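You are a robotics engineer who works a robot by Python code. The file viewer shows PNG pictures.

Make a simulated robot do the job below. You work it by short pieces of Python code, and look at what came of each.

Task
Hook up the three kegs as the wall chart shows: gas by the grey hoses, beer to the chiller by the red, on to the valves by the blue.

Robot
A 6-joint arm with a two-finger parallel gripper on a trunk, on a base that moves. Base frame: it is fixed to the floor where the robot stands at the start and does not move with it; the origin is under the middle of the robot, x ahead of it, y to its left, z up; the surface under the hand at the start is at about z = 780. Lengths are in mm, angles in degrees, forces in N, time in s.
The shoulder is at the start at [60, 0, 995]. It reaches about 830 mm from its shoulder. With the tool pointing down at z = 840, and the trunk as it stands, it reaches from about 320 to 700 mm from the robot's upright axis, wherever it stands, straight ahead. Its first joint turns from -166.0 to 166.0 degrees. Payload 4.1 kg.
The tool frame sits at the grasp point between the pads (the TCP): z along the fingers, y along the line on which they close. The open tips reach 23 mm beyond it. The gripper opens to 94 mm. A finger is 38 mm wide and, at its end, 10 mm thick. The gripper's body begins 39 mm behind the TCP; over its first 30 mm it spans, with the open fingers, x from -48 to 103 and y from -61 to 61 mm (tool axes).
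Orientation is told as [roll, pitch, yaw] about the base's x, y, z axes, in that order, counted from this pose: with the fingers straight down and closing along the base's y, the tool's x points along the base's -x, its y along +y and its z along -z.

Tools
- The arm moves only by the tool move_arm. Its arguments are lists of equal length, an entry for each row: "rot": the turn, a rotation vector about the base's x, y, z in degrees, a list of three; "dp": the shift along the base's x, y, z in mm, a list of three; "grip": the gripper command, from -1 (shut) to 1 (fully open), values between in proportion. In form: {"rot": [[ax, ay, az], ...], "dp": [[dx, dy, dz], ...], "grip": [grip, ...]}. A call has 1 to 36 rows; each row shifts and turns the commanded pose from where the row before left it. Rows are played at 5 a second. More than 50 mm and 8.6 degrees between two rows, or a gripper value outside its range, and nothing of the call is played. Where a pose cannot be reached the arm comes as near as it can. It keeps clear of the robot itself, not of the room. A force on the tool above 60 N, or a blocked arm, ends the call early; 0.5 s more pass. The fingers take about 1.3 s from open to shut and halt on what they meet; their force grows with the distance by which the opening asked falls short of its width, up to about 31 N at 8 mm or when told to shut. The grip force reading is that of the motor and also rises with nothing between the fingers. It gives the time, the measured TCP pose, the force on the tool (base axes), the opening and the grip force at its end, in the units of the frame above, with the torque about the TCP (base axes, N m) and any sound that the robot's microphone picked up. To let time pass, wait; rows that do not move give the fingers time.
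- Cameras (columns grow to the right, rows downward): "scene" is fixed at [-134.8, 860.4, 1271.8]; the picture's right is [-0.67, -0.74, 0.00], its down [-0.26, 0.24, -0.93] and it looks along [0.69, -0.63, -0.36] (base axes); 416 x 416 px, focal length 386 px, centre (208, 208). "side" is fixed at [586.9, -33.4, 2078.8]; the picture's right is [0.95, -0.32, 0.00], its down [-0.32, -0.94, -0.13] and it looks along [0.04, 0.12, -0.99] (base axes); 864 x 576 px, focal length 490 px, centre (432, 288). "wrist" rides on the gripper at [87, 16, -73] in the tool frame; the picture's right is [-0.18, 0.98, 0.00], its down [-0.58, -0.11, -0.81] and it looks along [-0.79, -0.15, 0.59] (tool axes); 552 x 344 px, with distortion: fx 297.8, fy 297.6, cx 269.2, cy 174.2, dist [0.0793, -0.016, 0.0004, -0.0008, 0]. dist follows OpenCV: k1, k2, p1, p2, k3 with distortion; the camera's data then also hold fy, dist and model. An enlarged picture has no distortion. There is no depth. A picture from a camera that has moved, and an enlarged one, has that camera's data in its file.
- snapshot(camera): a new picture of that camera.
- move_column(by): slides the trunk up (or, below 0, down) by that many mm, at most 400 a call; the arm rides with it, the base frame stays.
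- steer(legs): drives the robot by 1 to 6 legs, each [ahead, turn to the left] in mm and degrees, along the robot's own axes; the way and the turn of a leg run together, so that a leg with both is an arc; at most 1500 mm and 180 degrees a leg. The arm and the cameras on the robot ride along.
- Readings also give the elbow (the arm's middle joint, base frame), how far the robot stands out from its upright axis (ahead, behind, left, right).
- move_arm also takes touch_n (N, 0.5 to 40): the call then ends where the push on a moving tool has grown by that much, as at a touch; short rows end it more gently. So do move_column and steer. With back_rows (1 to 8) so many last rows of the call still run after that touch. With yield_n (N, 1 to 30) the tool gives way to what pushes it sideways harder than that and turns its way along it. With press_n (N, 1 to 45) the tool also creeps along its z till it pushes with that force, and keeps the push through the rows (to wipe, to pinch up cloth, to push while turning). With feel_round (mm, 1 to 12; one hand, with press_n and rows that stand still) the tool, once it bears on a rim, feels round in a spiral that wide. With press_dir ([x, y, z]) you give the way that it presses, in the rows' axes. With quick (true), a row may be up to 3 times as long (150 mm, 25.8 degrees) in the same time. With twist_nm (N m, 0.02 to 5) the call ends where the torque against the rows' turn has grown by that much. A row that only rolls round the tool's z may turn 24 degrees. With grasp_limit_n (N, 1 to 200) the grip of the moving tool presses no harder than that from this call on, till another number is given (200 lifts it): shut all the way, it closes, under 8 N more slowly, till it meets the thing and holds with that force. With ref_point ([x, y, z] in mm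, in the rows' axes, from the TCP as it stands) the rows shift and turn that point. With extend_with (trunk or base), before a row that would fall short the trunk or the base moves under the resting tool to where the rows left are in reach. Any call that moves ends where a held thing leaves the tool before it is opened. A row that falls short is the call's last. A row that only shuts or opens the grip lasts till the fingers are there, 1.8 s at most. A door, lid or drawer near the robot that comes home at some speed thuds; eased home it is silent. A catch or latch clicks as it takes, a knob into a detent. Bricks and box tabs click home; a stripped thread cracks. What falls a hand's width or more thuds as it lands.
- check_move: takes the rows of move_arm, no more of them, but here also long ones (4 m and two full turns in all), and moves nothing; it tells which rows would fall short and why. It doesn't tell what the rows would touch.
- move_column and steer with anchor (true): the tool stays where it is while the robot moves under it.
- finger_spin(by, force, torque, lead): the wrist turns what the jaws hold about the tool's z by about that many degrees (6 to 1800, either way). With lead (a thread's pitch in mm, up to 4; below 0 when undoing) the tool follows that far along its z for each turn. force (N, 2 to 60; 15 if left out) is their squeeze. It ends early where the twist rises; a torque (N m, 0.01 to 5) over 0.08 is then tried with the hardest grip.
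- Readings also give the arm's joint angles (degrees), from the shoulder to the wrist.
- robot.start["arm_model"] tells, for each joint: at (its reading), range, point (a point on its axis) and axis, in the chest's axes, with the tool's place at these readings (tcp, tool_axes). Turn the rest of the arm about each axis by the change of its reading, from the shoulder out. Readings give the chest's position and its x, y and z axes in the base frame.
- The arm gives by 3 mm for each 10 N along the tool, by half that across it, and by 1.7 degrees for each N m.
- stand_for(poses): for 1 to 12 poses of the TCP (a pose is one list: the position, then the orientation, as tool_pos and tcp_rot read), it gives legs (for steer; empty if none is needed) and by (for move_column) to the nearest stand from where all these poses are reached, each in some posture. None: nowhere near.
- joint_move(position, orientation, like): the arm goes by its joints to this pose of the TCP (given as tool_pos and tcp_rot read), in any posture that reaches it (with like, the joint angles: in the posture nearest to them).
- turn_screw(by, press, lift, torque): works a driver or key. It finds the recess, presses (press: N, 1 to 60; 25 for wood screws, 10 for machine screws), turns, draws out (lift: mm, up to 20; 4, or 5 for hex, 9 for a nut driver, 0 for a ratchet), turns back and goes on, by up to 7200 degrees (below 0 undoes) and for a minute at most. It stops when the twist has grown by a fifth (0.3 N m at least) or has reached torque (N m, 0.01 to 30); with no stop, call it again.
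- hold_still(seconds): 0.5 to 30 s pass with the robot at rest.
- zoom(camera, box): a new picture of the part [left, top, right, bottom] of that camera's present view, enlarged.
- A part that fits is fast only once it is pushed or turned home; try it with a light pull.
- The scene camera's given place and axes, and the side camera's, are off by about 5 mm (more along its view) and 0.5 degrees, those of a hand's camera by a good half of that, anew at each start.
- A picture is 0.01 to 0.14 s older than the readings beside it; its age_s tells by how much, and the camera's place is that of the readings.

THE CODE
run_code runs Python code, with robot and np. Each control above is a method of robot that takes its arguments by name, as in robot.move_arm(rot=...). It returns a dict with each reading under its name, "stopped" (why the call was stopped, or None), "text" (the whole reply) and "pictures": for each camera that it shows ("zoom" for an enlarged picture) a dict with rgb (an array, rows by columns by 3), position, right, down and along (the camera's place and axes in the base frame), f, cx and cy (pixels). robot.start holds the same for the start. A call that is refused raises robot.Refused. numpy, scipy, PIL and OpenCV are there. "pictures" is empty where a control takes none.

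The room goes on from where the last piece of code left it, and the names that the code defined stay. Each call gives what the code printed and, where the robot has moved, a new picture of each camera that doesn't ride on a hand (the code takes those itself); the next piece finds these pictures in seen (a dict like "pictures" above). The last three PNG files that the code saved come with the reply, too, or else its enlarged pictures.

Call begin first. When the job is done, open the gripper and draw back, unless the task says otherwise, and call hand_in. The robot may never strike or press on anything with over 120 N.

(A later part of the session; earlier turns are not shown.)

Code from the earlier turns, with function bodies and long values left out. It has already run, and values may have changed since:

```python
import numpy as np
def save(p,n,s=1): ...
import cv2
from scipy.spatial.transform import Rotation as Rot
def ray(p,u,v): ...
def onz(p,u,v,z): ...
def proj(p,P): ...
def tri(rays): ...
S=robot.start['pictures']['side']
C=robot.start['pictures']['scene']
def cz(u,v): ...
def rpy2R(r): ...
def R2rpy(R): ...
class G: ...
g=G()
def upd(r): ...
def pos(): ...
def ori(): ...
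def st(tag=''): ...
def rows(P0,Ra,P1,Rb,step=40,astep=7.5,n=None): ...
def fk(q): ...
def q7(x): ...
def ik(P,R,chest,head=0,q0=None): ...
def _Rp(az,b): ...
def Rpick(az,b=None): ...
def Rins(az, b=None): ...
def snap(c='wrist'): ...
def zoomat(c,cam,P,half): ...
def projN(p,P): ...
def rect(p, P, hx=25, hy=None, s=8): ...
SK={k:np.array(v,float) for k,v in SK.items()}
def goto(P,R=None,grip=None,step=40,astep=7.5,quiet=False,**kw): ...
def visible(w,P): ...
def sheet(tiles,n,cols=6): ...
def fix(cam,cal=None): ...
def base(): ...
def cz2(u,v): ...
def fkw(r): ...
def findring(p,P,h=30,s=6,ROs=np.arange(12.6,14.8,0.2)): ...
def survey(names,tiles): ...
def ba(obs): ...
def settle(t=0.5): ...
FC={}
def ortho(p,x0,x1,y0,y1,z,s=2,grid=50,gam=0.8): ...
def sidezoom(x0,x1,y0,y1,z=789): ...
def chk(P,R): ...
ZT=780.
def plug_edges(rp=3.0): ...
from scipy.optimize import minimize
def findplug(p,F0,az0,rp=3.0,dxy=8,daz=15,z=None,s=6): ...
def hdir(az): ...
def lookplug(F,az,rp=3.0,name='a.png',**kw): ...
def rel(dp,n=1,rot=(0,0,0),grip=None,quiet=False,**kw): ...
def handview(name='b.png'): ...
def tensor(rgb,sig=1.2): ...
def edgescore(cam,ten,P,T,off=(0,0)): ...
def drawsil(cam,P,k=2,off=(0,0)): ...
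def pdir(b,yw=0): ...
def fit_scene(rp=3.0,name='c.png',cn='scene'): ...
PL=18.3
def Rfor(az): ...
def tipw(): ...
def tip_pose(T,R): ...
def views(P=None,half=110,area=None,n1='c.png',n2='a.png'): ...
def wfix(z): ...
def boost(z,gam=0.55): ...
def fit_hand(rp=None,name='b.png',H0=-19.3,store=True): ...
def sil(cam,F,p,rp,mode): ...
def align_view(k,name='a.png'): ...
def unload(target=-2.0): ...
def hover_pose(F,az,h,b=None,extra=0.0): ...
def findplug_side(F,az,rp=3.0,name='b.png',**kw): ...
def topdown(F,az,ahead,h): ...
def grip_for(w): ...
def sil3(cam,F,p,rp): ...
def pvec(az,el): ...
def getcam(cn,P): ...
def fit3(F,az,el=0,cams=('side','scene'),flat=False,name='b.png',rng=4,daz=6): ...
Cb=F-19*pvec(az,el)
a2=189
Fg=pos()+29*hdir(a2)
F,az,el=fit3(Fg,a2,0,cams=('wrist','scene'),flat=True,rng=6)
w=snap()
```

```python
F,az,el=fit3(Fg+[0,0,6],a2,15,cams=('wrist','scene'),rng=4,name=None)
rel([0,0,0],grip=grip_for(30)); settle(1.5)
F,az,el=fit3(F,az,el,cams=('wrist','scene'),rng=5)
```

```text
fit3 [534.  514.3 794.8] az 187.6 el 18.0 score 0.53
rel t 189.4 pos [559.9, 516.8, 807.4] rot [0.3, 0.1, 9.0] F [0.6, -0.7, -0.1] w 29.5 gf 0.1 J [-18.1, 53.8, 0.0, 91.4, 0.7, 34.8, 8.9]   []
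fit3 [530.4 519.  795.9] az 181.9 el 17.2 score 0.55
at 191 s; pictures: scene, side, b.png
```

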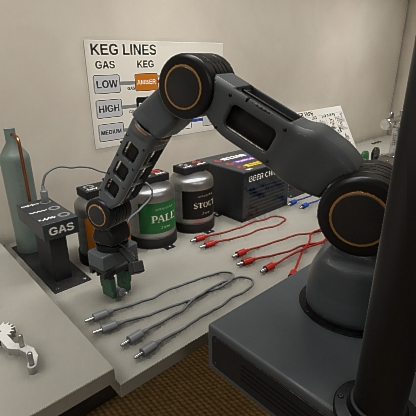

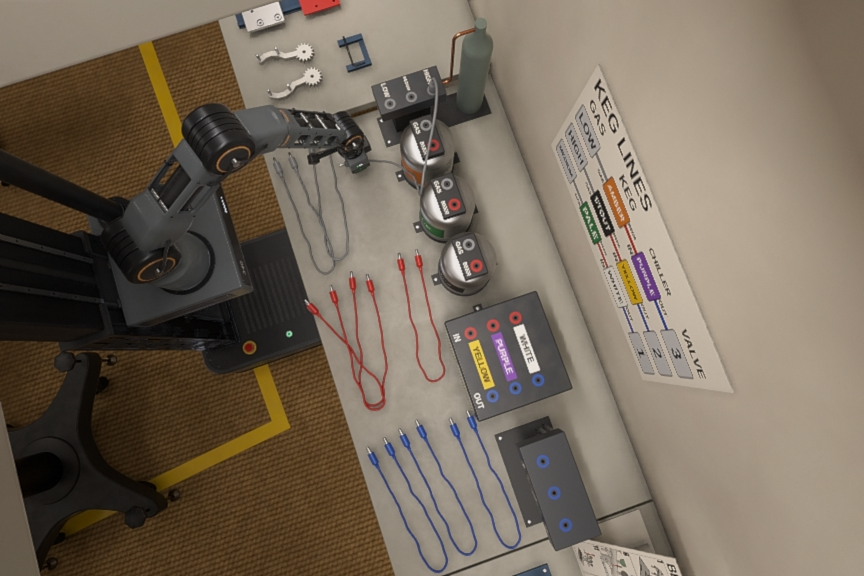

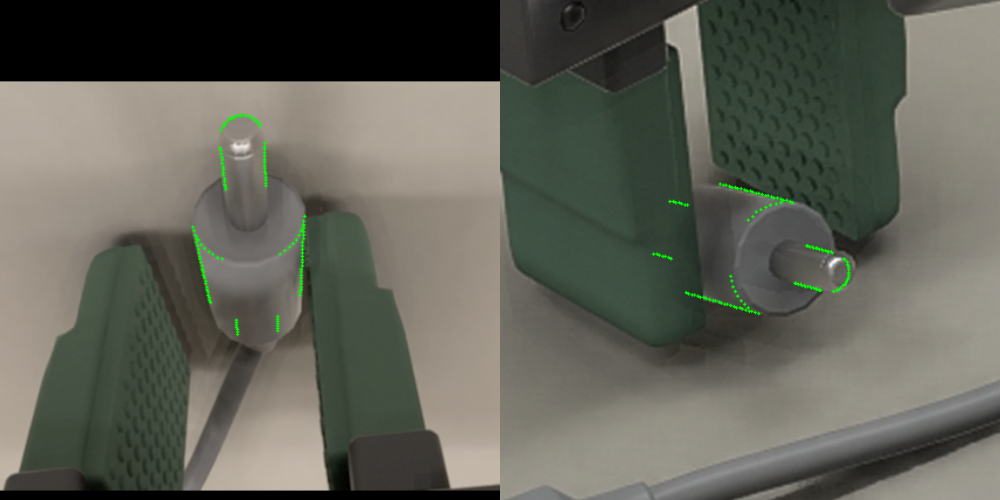

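```python
rel(3*hdir(189),n=2); rel([0,0,0],grip=-1); settle(); st()
rel([0,0,15],n=2)
a2=200
goto([534,296,822],Rpick(a2,90),step=15); settle()
goto([534,296,807],Rpick(a2,90),step=3,touch_n=3)
rel([0,0,0],grip=grip_for(22)); settle(1.0); st()
Fg=pos()+26*hdir(a2); Fg[2]=791
F,az,el=fit3(Fg,a2,6,cams=('wrist','scene'),rng=5)
w=snap(); save(w,'a.png',2)
```

```text
rel t 191.7 pos [557.6, 515.4, 808.1] rot [0.3, 0.0, 9.0] F [-0.6, 0.2, -0.3] w 29.5 gf 0.1 J [-18.1, 53.3, 0.0, 92.2, 0.7, 34.4, 8.9]   []
rel t 192.9 pos [557.6, 515.6, 808.0] rot [0.3, 0.1, 9.0] F [0.4, 0.4, 1.3] w 16.6 gf 31.1 J [-18.1, 53.3, 0.0, 92.2, 0.7, 34.4, 8.9]   []
 t 193.4 pos [557.6, 515.6, 808.0] rot [0.3, 0.1, 9.0] F [0.1, 0.3, 0.5] w 16.6 gf 30.4 J [-18.1, 53.3, 0.0, 92.2, 0.7, 34.4, 8.9]   []
rel t 194.2 pos [557.0, 515.3, 824.2] rot [0.3, 0.0, 9.0] F [0.0, 0.1, 0.0] w 16.6 gf 31.2 J [-18.1, 51.3, 0.0, 92.9, 0.7, 35.6, 9.0]   []
goto t 197.6 pos [533.3, 297.0, 821.1] rot [0.2, -0.2, 19.7] F [0.7, 0.5, -0.8] w 16.5 gf 31.2 J [8.4, 46.3, 0.0, 104.2, 0.4, 29.3, -28.2]   []
goto t 199.9 pos [533.9, 295.1, 808.2] rot [-0.1, 0.3, 20.3] F [-0.3, 0.5, -0.3] w 16.5 gf 30.8 J [8.2, 48.6, 0.0, 103.0, -0.6, 28.5, -27.7] STOP stopped in row 5: the force on the tool changed by as much as was asked; the commanded pose now lies on the row's line, as far along as the tool got []
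rel t 200.7 pos [533.9, 295.2, 808.1] rot [-0.1, 0.3, 20.3] F [0.4, 0.3, -0.4] w 21.4 gf 0.2 J [8.2, 48.6, 0.0, 103.0, -0.6, 28.5, -27.7]   []
 t 201.7 pos [533.9, 295.1, 808.1] rot [-0.1, 0.3, 20.3] F [0.1, -0.6, 0.1] w 21.4 gf 0.1 J [8.2, 48.6, 0.0, 103.0, -0.6, 28.5, -27.7]   []
fit3 [506.5 283.2 789.1] az 205.5 el 3.3 score 0.51
at 202 s; pictures: scene, side, b.png, a.png
```

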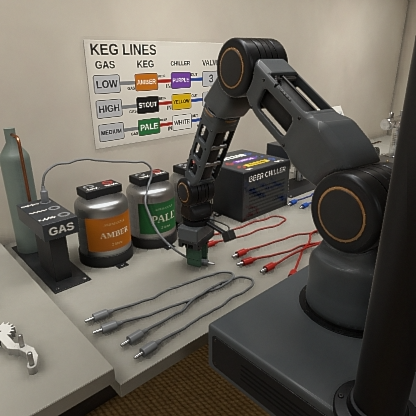

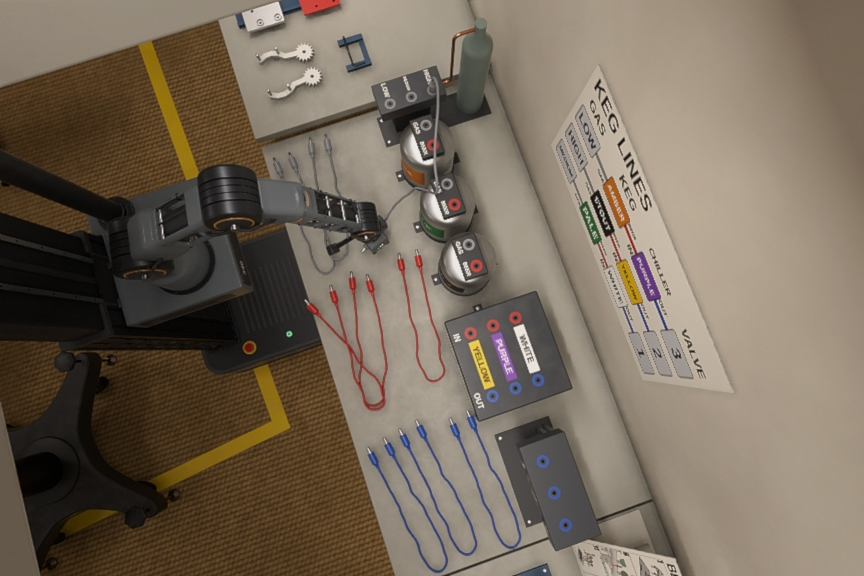

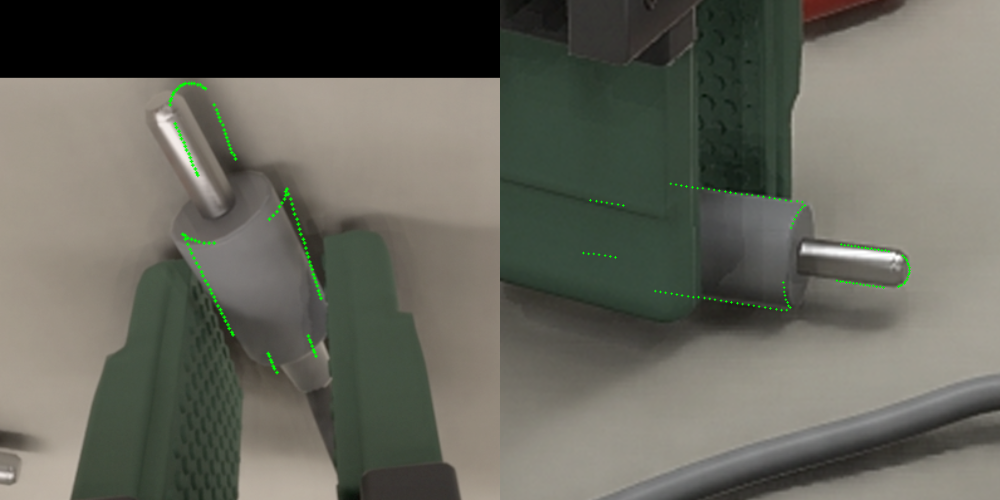

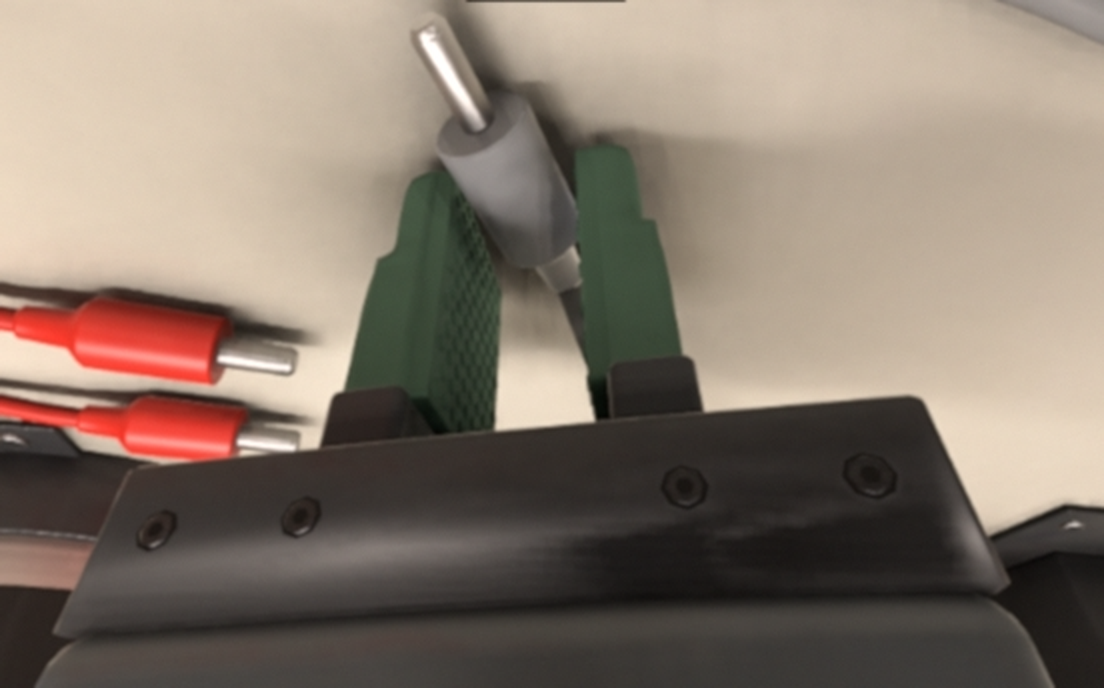

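```python
F,az,el=fit3([506,281,789],214,0,cams=('wrist','scene'),flat=True,rng=3,name=None)
B=75.
P,R=hover_pose(F,az-6,1.2,b=B); print(P)
goto(P+[0,0,1.5],R,step=3,astep=4,grip=grip_for(23)); settle(1.0)
F,az,el=fit3(F,az,0,cams=('wrist','scene'),flat=True,rng=5,daz=8)
print(hover_pose(F,az,1.0,b=B)[0],pos())
```

```text
fit3 [508.7 282.2 789. ] az 212.7 el 0.0 score 0.53
[533.1 294.4 808.3]
goto t 203.3 pos [533.4, 294.3, 809.4] rot [-0.2, 15.0, 26.7] F [0.5, -0.5, 1.2] w 22.5 gf 0.1 J [5.4, 53.3, 0.0, 93.4, -11.1, 46.5, -23.2]   []
fit3 [506.2 283.2 789. ] az 204.0 el 0.0 score 0.52
[531.1 294.3 808.1] [533.5 294.3 809.4]
at 204 s; pictures: scene, side, b.png
```

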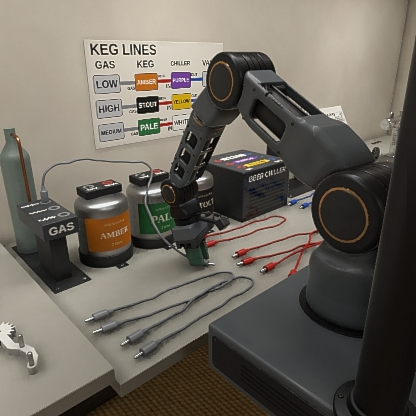

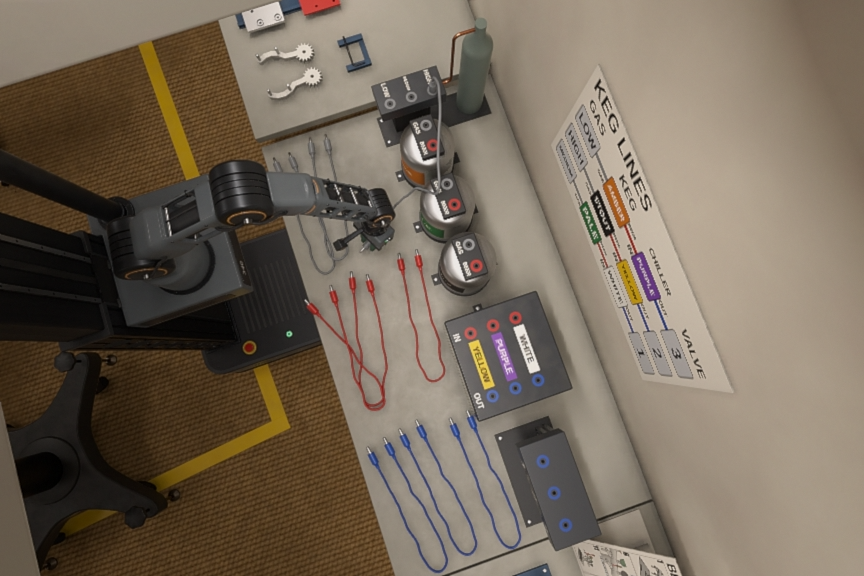

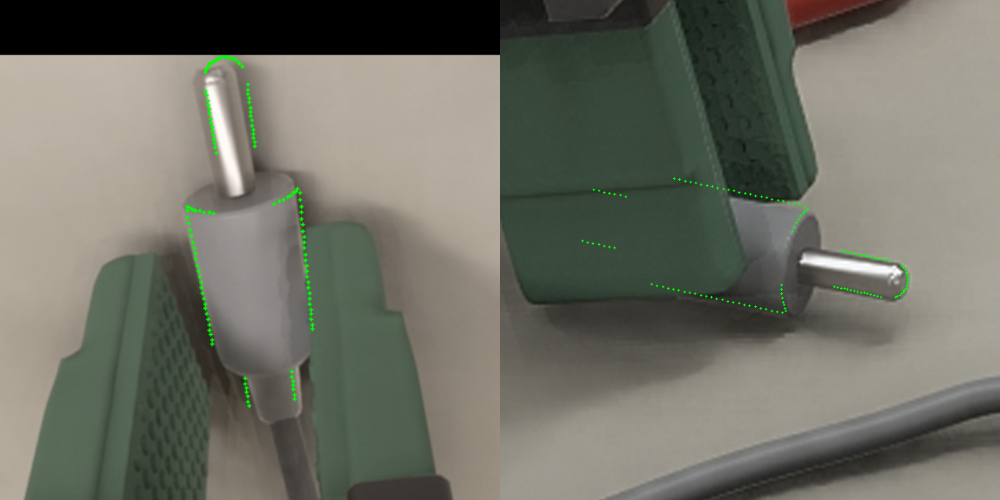

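```python
rel([-2,0,-1.3],n=2); rel([0,0,0],grip=-1); settle(); st()
def inhand(b0,lead,H0,cams=('wrist','scene'),name='b.png',store=True,sb=4.0,sH=1.0):
    # plug pose in tool frame; x: lead, y, height, b, yaw, then 2 px-offsets (mm) per fixed camera
    up=np.array([np.cos(np.radians(b0)),0,-np.sin(np.radians(b0))]); p0=pdir(b0)
    zs=[];P0,Rr=pos(),ori()
    for cn in cams:
        if cn=='wrist':
            z=boost(wfix(robot.zoom(camera='wrist',box=[130,0,410,174])['pictures']['zoom']),.6);P0,Rr=z['P'],z['R']
        else: z=getcam(cn,P0+Rr@(lead*p0+H0*up))
        zs.append(z)
    def model(x):
        p=pdir(x[3],x[4]); piv=(lead-18)*p0+x[2]*up+[0,x[1],0]
        return piv+(x[0]-lead+18)*p,p
    def pts(z,cn,Ft,pt):
        F=P0+Rr@Ft;p=Rr@pt; v=z['position']-F; n=np.cross(p,v); n/=np.linalg.norm(n); m=np.cross(n,p)
        P=[];T=[]
        for s_ in np.arange(5,15,0.6):
            for sg in (1,-1): P.append(F+s_*p+sg*g.rp*n);T.append(p)
        Ct=F+(PL-g.rp)*p; vv=z['position']-Ct; vv/=np.linalg.norm(vv); e=np.cross(vv,n); e*=np.sign(e@p)
        for a in np.radians(np.arange(-60,61,7.5)): P.append(Ct+g.rp*(np.cos(a)*e+np.sin(a)*n));T.append(-np.sin(a)*e+np.cos(a)*n)
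        for a in np.radians(np.linspace(-55,55,18)): P.append(F-0.3*p+9*(np.cos(a)*m+np.sin(a)*n));T.append(-np.sin(a)*m+np.cos(a)*n)
        if cn=='wrist':
            for a in np.radians(np.linspace(-50,50,12)): P.append(F-42.2*p+4.2*(np.cos(a)*m+np.sin(a)*n));T.append(-np.sin(a)*m+np.cos(a)*n)
            sg=-np.sign(n@z['right'])
            for s_ in np.arange(-12,-2,0.7): P.append(F+s_*p+sg*9*n);T.append(p)
        else:
            for s_ in np.arange(-6,-.9,0.5):
                for sg in (1,-1): P.append(F+s_*p+sg*9*n);T.append(p)
        return np.array(P),np.array(T)
    T1=[tensor(z['rgb'],2.0) for z in zs];T2=[tensor(z['rgb'],1.0) for z in zs]
    ppm=[z['f']/np.linalg.norm(z['position']-P0) for z in zs]
    def off(x,i): return (0,0) if i==0 else x[3+2*i:5+2*i]*ppm[i]
    def cost(x,TT,only=None):
        Ft,pt=model(x); c=0
        for i,(z,cn) in enumerate(zip(zs,cams)):
            if only is not None and i!=only: continue
            P,T=pts(z,cn,Ft,pt); c-=edgescore(z,TT[i],P,T,off(x,i))
        return c+0.006*((x[2]-H0)/sH)**2+0.003*((x[3]-b0)/sb)**2+0.002*(x[4]/1.5)**2+0.001*x[1]**2+0.003*np.sum(x[5:]**2)
    ne=2*(len(cams)-1)
    cands=[np.r_[l,y,H0,b,0,np.zeros(ne)] for l in np.arange(lead-4,lead+4.1,.5) for y in np.arange(-1,1.1,.5) for b in b0+np.array([-2,-1,0,1,2])*sb]
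    cs=np.array([cost(x,T1,0) for x in cands]);best=None
    for i in np.argsort(cs)[:3]:
        x=cands[i].copy()
        for j in range(1,len(cams)):
            oo=[(a,b) for a in np.arange(-3,3.1,.6) for b in np.arange(-3,3.1,.6)];sc=[]
            for o in oo: x[3+2*j:5+2*j]=o; sc.append(cost(x,T1,j))
            x[3+2*j:5+2*j]=oo[int(np.argmin(sc))]
        for TT in (T1,T2):
            r=minimize(cost,x,args=(TT,),method='Nelder-Mead',options=dict(initial_simplex=np.vstack([x,x+np.diag(np.r_[.3,.3,.5,1.5,.7,[.3]*ne])]),xatol=.03,fatol=2e-4,maxfev=500));x=r.x
        if best is None or r.fun<best[0]: best=(r.fun,x)
    x=best[1];Ft,pt=model(x)
    if store: g.Ft,g.pt=Ft,pt
    ims=[]
    for i,(z,cn) in enumerate(zip(zs,cams)):
        P,T=pts(z,cn,Ft,pt); k=max(1,int(round(7/ppm[i]))); im=drawsil(z,P,k,off(x,i)); u,v=(proj(z,P0+Rr@(Ft-8*pt))*k).astype(int); h=int(38*z['f']/np.linalg.norm(z['position']-P0-Rr@Ft)*k)
        im=cv2.copyMakeBorder(im,h,h,h,h,cv2.BORDER_CONSTANT); u=int(np.clip(u,0,im.shape[1]-2*h));v=int(np.clip(v,0,im.shape[0]-2*h)); ims.append(cv2.resize(im[v:v+2*h,u:u+2*h],(500,500)))
    if name: save(np.hstack(ims),name)
    print('inhand',np.round(x,2).tolist(),round(-best[0]/len(cams),2),'tip_t',Ft+PL*pt); return x
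rel([0,0,10],n=2); rel([-5,0,50],n=4); settle()
x=inhand(75,27.5,-19.0)
```

```text
rel t 205.0 pos [531.3, 295.5, 807.5] rot [-0.2, 15.0, 26.7] F [1.0, -0.4, -0.1] w 22.5 gf 0.0 J [5.4, 53.3, 0.0, 93.9, -11.2, 46.1, -23.1]   []
rel t 205.9 pos [531.3, 295.5, 807.4] rot [-0.2, 15.0, 26.7] F [0.1, 0.5, 0.6] w 16.5 gf 30.9 J [5.4, 53.3, 0.0, 93.9, -11.2, 46.0, -23.1]   []
 t 206.4 pos [531.3, 295.5, 807.4] rot [-0.2, 15.0, 26.7] F [-0.6, -0.8, 0.6] w 16.5 gf 30.9 J [5.4, 53.3, 0.0, 93.9, -11.2, 46.1, -23.1]   []
rel t 207.2 pos [530.3, 295.4, 817.9] rot [-0.2, 15.0, 26.7] F [0.2, 0.1, 0.0] w 16.5 gf 30.4 J [5.4, 51.9, 0.0, 94.4, -11.0, 46.9, -23.4]   []
rel t 208.4 pos [527.9, 296.2, 868.7] rot [0.2, 15.0, 26.9] F [0.1, -0.6, -0.9] w 16.5 gf 30.8 J [5.5, 44.6, 0.0, 97.3, -9.9, 51.4, -24.9]   []
inhand [27.54, -0.54, -19.67, 73.98, -0.14, 1.26, 0.44] 0.74 tip_t [39.  -0.6 31.5]
at 209 s; pictures: scene, side, b.png
```

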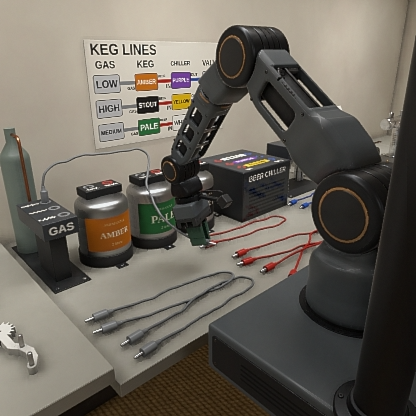

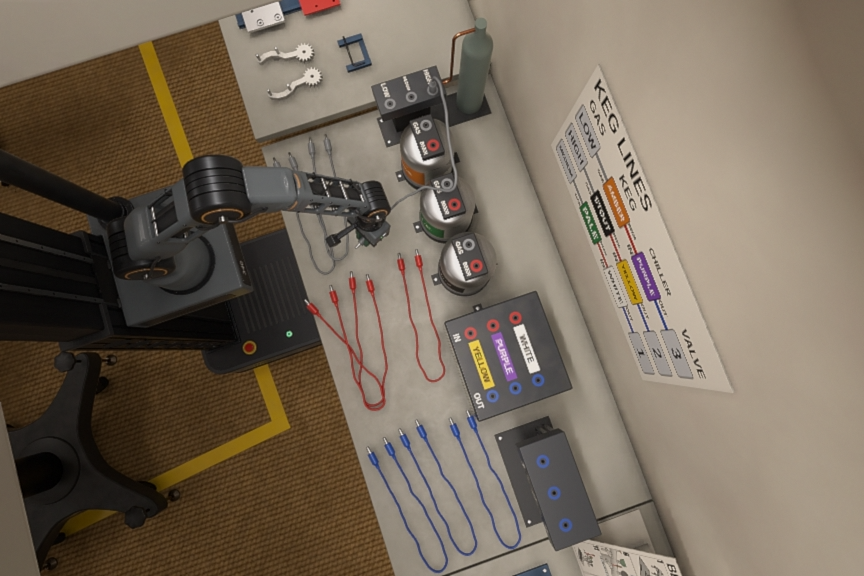

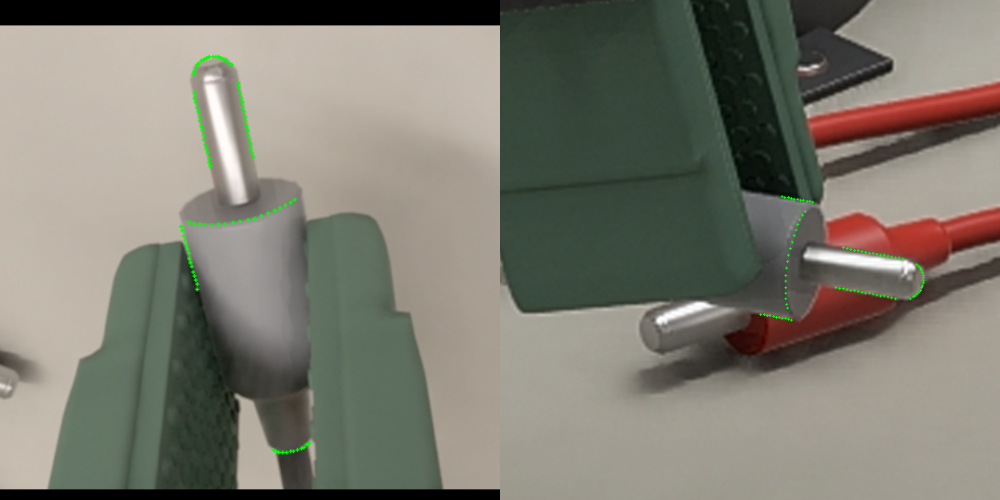

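```python
def simpath(wps,verbose=True):
    q=np.array(g.r['joint angles'],float);ch=np.array(g.r['chest position']);P0,Ra=pos(),ori();ok=True
    for P,R in wps:
        P=np.array(P,float); rv=Rot.from_matrix(R@Ra.T).as_rotvec(); n=int(max(2,np.linalg.norm(P-P0)/40,np.degrees(np.linalg.norm(rv))/7.5)); mj=0;me=0;m6=999
        for i in range(1,n+1):
            q2,e=ik(P0+(P-P0)*i/n,Rot.from_rotvec(rv*i/n).as_matrix()@Ra,ch,base()[2],q); mj=max(mj,np.abs(q2-q).max());me=max(me,e);q=q2;m6=min(m6,abs(q[5]))
        if verbose: print('  wp',P,'q',q,'maxstep',round(mj),'err',round(me,1),'min|j6|',round(m6))
        ok&=me<1 and mj<35; P0,Ra=P,R
    return ok
def Rfor(az):
    b=np.degrees(np.arctan2(g.pt[0],g.pt[2]))
    R=Rins(az,b); p=R@g.pt; ax=np.cross(p,[0,0,-1.]); return Rot.from_rotvec(ax/max(np.linalg.norm(ax),1e-9)*np.arcsin(np.linalg.norm(ax))).as_matrix()@R
R=Rfor(20)
wps=[([510,230,1030],Rins(22,10)),([620,150,1070],R),tip_pose(SK['Sg']+[0,0,30],R),tip_pose(SK['Sg']+[0,0,-20],R)]
simpath(wps)
```

```text
wp [ 510.  230. 1030.] q [ 19.6  16.5   0.  109.7   9.1  46.7 -47.5] maxstep 8 err 0.0 min|j6| 46
  wp [ 620.  150. 1070.] q [  35.6   31.5    0.   103.7  103.4   54.8 -134.4] maxstep 15 err 0.0 min|j6| 37
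  wp [ 728.2  159.6 1056.2] q [  28.1   46.2    0.    79.9  102.2   47.2 -124.7] maxstep 13 err 0.0 min|j6| 47
  wp [ 728.2  159.6 1006.2] q [  28.1   51.6    0.    79.8  106.8   48.5 -131.5] maxstep 4 err 0.0 min|j6| 48
at 209 s; pictures: none, as the robot has not moved
```

```python
for P,Rr in wps[:3]: 
    r=goto(P,Rr,step=18,astep=5)
    if r['stopped']: break
settle()
views([700,300,950],half=100,area=(560,900,60,680))
```

```text
goto t 211.4 pos [510.2, 229.4, 1028.9] rot [-0.3, -9.9, 22.1] F [0.5, 0.7, -0.7] w 16.5 gf 30.7 J [20.2, 16.5, 0.0, 109.8, 8.9, 46.4, -47.5]   []
goto t 214.6 pos [617.4, 150.1, 1073.0] rot [2.0, -74.4, 18.2] F [-0.7, 0.6, -0.2] w 16.5 gf 31.5 J [36.4, 31.2, 0.0, 103.9, 103.1, 55.5, -133.9]   []
goto t 216.8 pos [729.7, 160.7, 1052.3] rot [0.3, -73.9, 19.8] F [0.4, 0.5, 0.6] w 16.5 gf 31.0 J [28.5, 46.7, 0.0, 79.4, 102.0, 47.2, -124.7]   []
at 217 s; pictures: scene, side, c.png, a.png
```

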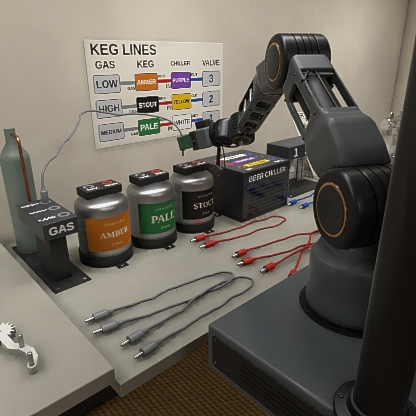

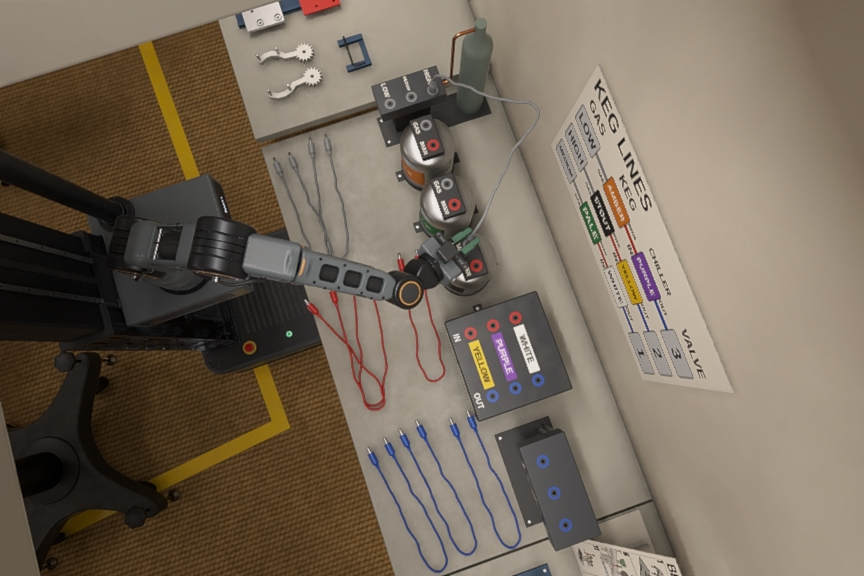

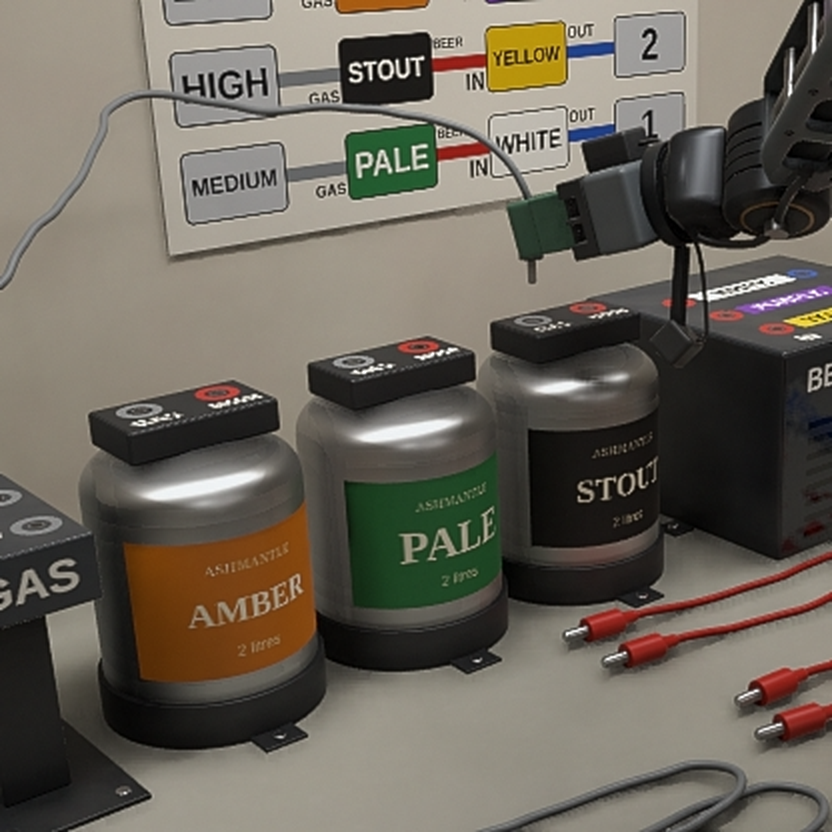

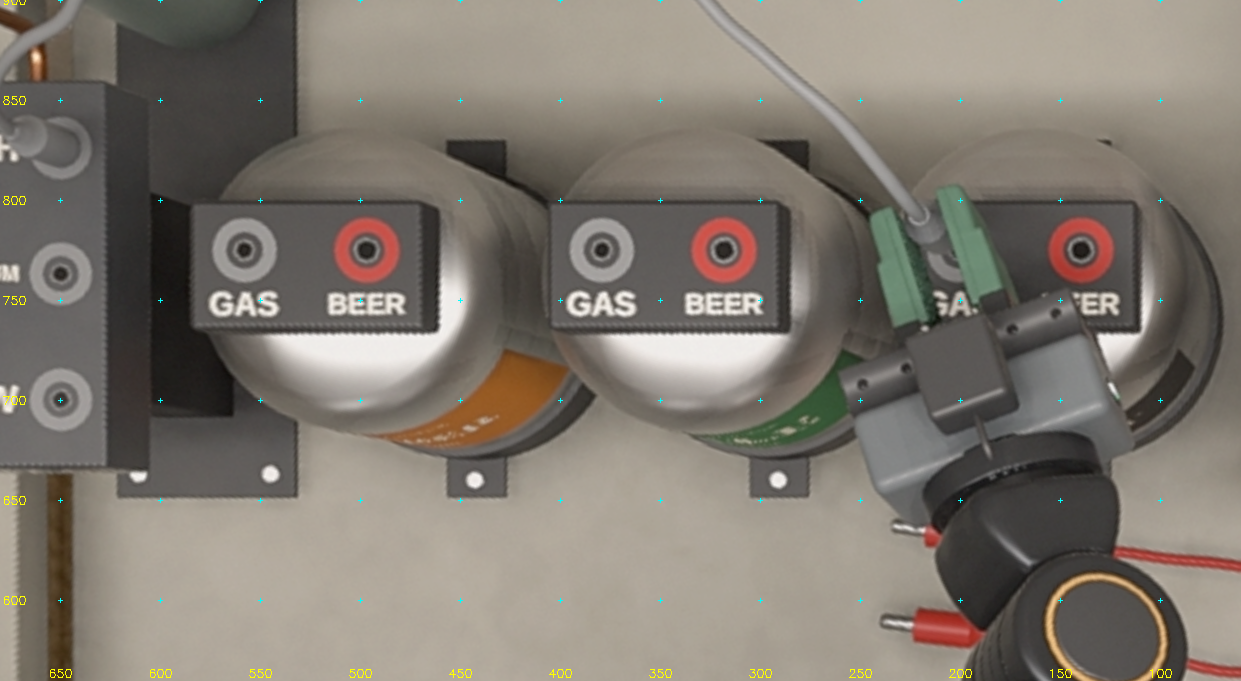

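```python
def est():
    z=wfix(snap()); return z['P'],z['R']
def tip_est():
    P,R=est(); return P+R@(g.Ft+PL*g.pt)
def lineup(k,h=5,off=(0,0)):
    tgt=SK[k]+[off[0],off[1],h]
    for i in range(4):
        settle(0.5); e=tgt-tip_est()
        print('  lineup err',e)
        if np.hypot(*e[:2])<0.7 and abs(e[2])<2: break
        rel(e*(1 if np.linalg.norm(e)>2 else .7),n=int(max(1,np.linalg.norm(e)/8)),quiet=True)
def scene_check(k,name='c.png',cn='scene'):
    z=getcam(cn,SK[k]+[0,0,10]); Q,sc,_=findring(z,SK[k],h=30,ROs=[13.0,13.3])
    P0,Rr=est(); F=P0+Rr@g.Ft;p=Rr@g.pt; ten=tensor(z['rgb'],0.9)
    P,T=sil(z,F,p,g.rp,'scene'); P=P[:-34];T=T[:-34]
    oo=[(a,b) for a in np.arange(-12,12.1,.5) for b in np.arange(-12,12.1,.5)]
    s_=[edgescore(z,ten,P,T,o) for o in oo];o=np.array(oo[int(np.argmax(s_))])
    ppm=z['f']/np.linalg.norm(z['position']-F); Tp=F+PL*p
    e=(proj(z,Q)-(proj(z,[Tp[0],Tp[1],SK[k][2]])+o))/ppm
    im=drawsil(z,P,4,o)
    for uv,col in ((proj(z,Q),(255,0,0)),(proj(z,[Tp[0],Tp[1],SK[k][2]])+o,(0,255,255))): cv2.drawMarker(im,(int(4*uv[0]),int(4*uv[1])),col,cv2.MARKER_CROSS,12,1)
    H,W=im.shape[:2]; 
    if name: save(im[H//2-250:H//2+250,W//2-250:W//2+250],name)
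    print('scene: socket minus tip (right,down) mm',e,'ring',round(sc,2),'pin',round(max(s_),2)); return e
lineup('Sg'); e=scene_check('Sg')
w=snap(); save(boost(w,.7),'a.png',2)
```

```text
lineup err [ -1.   -0.8 -21.2]
  lineup err [ 0.1  1.6 -1.6]
  lineup err [ 0.2 -0.6 -0.1]
scene: socket minus tip (right,down) mm [-1.  -1.6] ring 0.7 pin 0.82
at 220 s; pictures: scene, side, c.png, a.png
```

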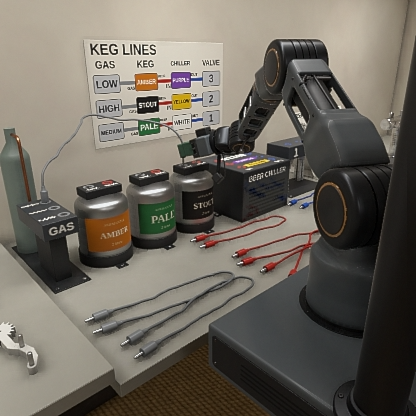

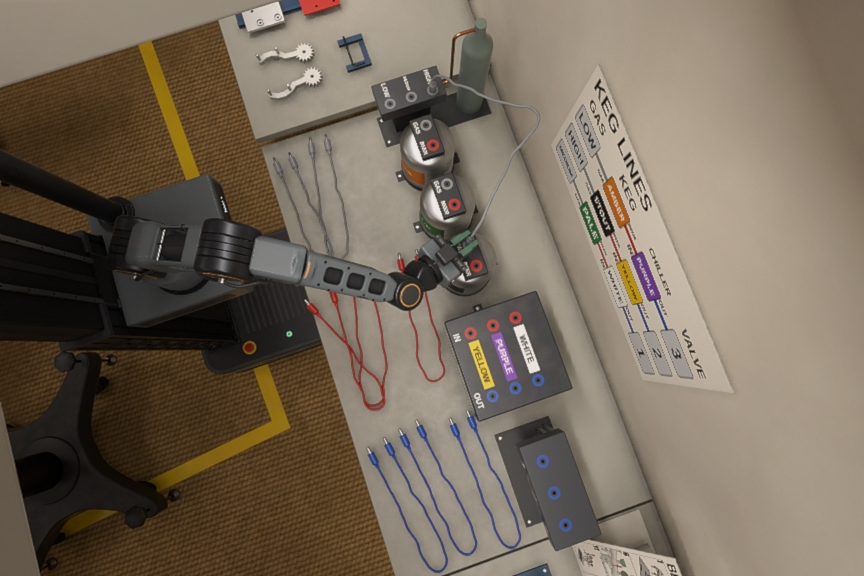

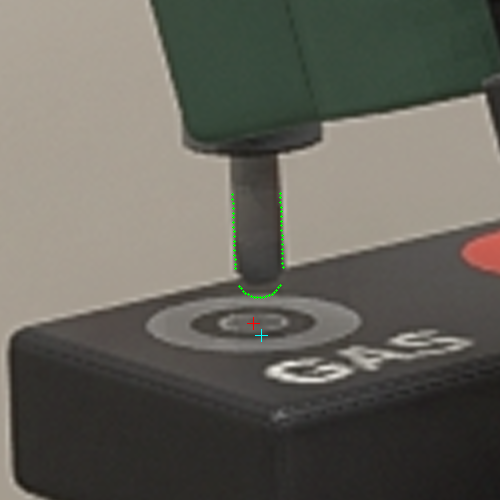

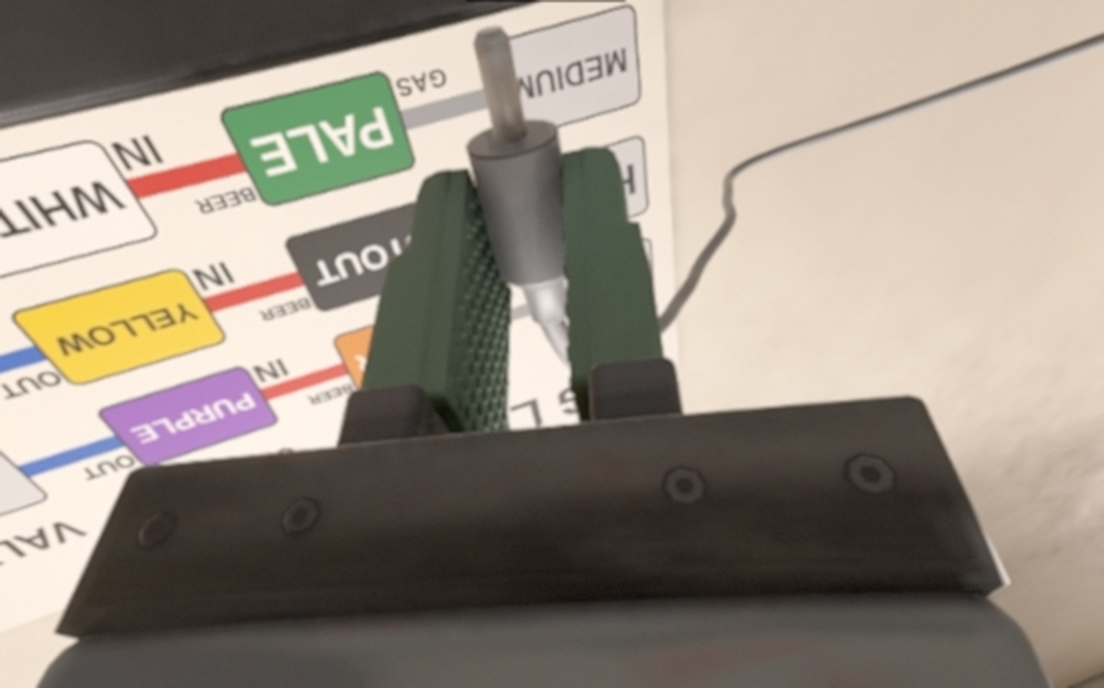

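```python
def depth(k): return SK[k][2]-tip_est()[2]
def feed(k):
    r=rel([0,0,-(10-depth(k))],n=15,touch_n=6,quiet=True); settle(); d=depth(k); print('feed depth',round(d,1),g.r['wrist_force'])
    return d
def push(k,fmax=17.5):
    snapd=False
    for i in range(16):
        f=np.array(g.r['wrist_force']); lat=np.clip(f[:2]*0.08,-.4,.4)*(np.abs(f[:2])>1.8)
        r=rel([lat[0],lat[1],-2.0 if f[2]<9 else -1.2],n=2,quiet=True); r2=settle(0.5)
        snapd|=('snap' in r['text']) or ('snap' in r2['text']); d=depth(k)
        print('   d',round(d,1),r2['wrist_force'],end=';')
        if r['stopped'] or r2['wrist_force'][2]>(13 if snapd else 22): break
    print('\nsnap',snapd,'depth',round(d,1)); return snapd
rel([0.4,0.6,0],quiet=True)
d=feed('Sg')
if d>6: ok=push('Sg')
save(getcam('scene',SK['Sg']+[0,0,15]),'c.png',2)
```

```text
rel t 223.6 pos [730.1, 160.9, 1022.8] rot [-0.4, -74.0, 20.3] F [3.3, -2.6, -2.4] w 16.5 gf 31.1 J [28.4, 49.7, 0.0, 80.1, 105.6, 47.8, -129.8] STOP stopped in row 12: the force on the tool changed by as much as was asked; the commanded pose now lies on the row's line, as far along as the tool got []
feed depth 3.5 [4.0, -4.1, -1.5]
at 224 s; pictures: scene, side, c.png
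```

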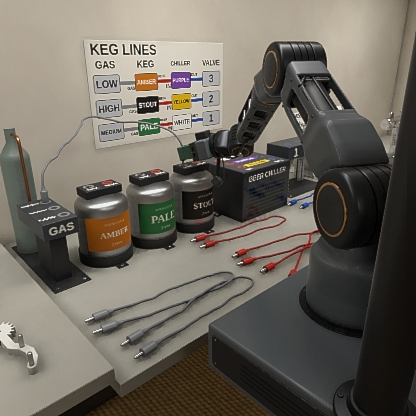

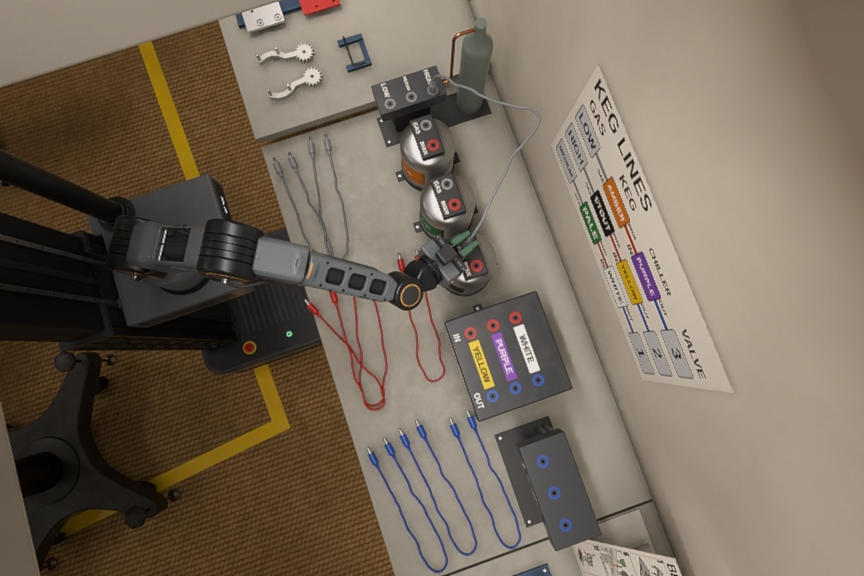

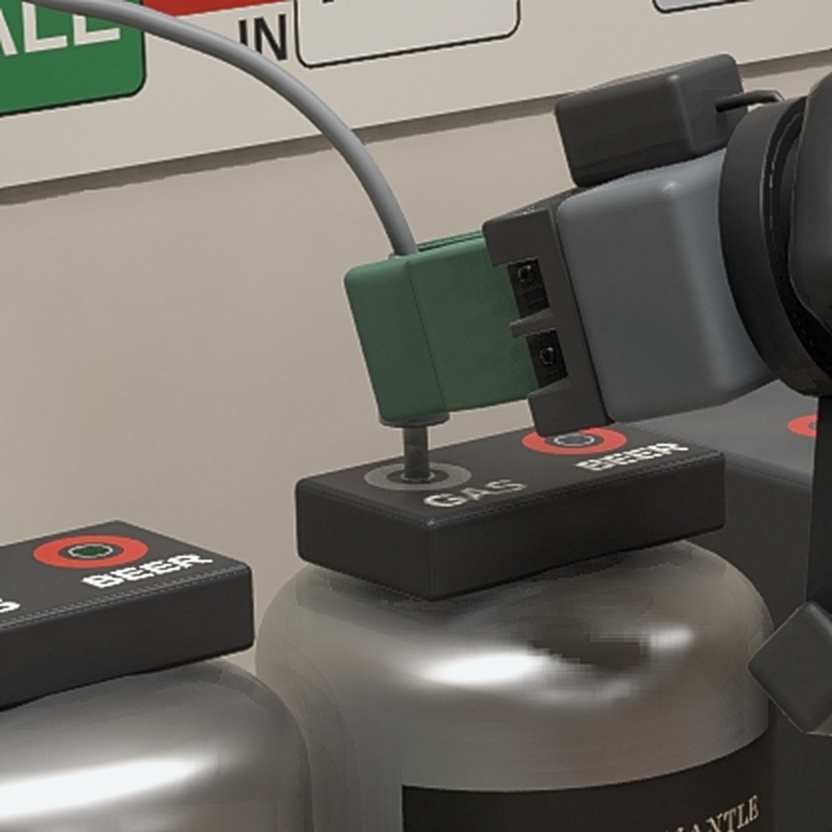

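```python
def push(k):
    snapd=False
    for i in range(24):
        f=np.array(g.r['wrist_force']); lat=np.clip(f[:2]*0.15,-.7,.7)*(np.abs(f[:2])>1.3)
        dz=-2.0 if f[2]<9 else -1.2
        if np.hypot(*f[:2])>4.5: dz=-0.3
        r=rel([lat[0],lat[1],dz],n=2,quiet=True); r2=settle(0.5)
        snapd|=('snap' in r['text']) or ('snap' in r2['text']); d=depth(k)
        print('   d',round(d,1),r2['wrist_force'],end=';')
        fz=r2['wrist_force'][2]
        if r['stopped'] or fz>(13 if snapd else 22) or (d<4 and fz>7): break
    print('\nsnap',snapd,'depth',round(d,1)); return snapd
ok=push('Sg')
save(getcam('scene',SK['Sg']+[0,0,15]),'c.png',2)
```

```text
d 1.9 [0.9, 0.1, -0.6];   d 5.9 [3.3, -1.5, 1.1];   d 5.5 [2.9, 0.3, 2.2];   d 7.3 [0.9, 0.5, 3.3];   d 9.6 [0.3, 0.4, 4.1];   d 10.8 [-1.0, 1.4, 3.2];   d 12.7 [-0.8, -1.5, 4.9];   d 13.1 [0.2, -0.2, 6.9];   d 13.5 [-0.8, 1.5, 8.5];   d 14.9 [-0.1, -0.5, 11.0];   d 14.5 [0.8, 0.7, 12.3];  !! heard: snap
   d 18.6 [-0.4, -0.8, 9.3];   d 19.1 [-1.1, -0.9, 11.3];   d 18.7 [-2.0, -0.6, 13.8];
snap True depth 18.7
at 239 s; pictures: scene, side, c.png
```

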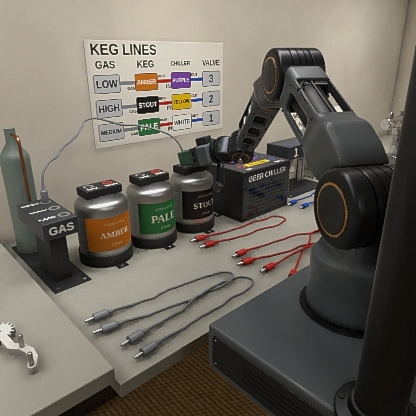

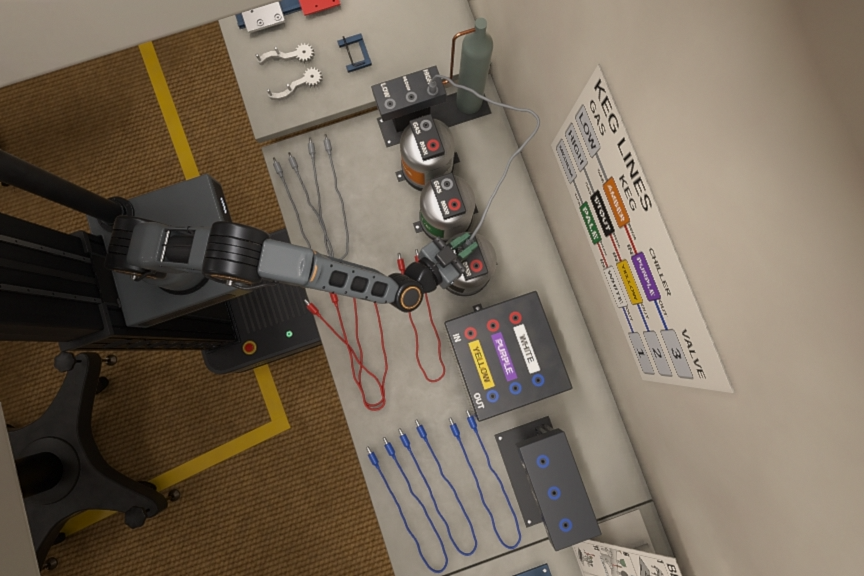

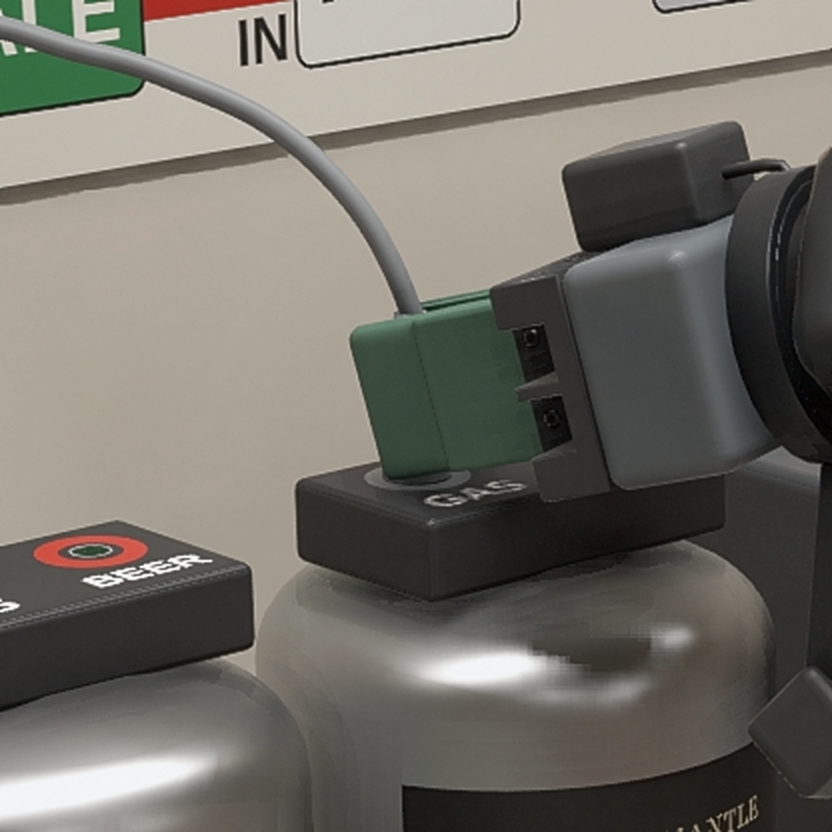

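```python
def release(k,back=35):
    unload(-2.5); d=depth(k); print('depth under pull',round(d,1))
    rel([0,0,-1.5],quiet=True)
    rel([0,0,0],grip=grip_for(32),quiet=True)
    R=ori(); h=R[:,2].copy(); h[2]=0; h/=np.linalg.norm(h)
    rel(-12*h+[0,0,4],n=3,quiet=True); rel(-back*h+[0,0,15],n=4,quiet=True); settle(); st('released')
    return d
release('Sg')
save(getcam('scene',SK['Sg']+[0,0,15]),'b.png',2)
goto([600,150,1080],step=20); goto([480,150,1050],Rins(10,10),step=20,astep=6); settle()
save(ortho(sidezoom(320,540,230,640),320,540,230,640,785,s=3),'a.png')
save(boost(zoomat('scene',C,[420,350,785],45),.8),'c.png',2)
```

```text
pull [-0.6, -0.9, -3.8] tip [747.8 167.1 961.7]
depth under pull 18.7
released t 248.7 pos [685.7, 144.8, 1025.1] rot [0.2, -74.1, 19.9] F [-0.7, 0.1, 0.0] w 31.6 gf 0.0 J [32.3, 44.9, 0.0, 88.6, 105.4, 51.8, -133.3]   []
goto t 250.4 pos [599.4, 150.3, 1082.5] rot [0.1, -74.1, 19.9] F [0.4, 0.0, 0.2] w 31.6 gf 0.1 J [37.7, 27.7, 0.0, 107.5, 102.2, 55.9, -134.2]   []
goto t 252.9 pos [480.8, 149.1, 1048.2] rot [0.0, -9.6, 9.7] F [-0.5, 0.2, -1.4] w 31.6 gf 0.0 J [30.9, 15.5, 0.0, 107.4, 8.0, 49.9, -45.3]   []
at 253 s; pictures: scene, side, b.png, a.png, c.png
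```

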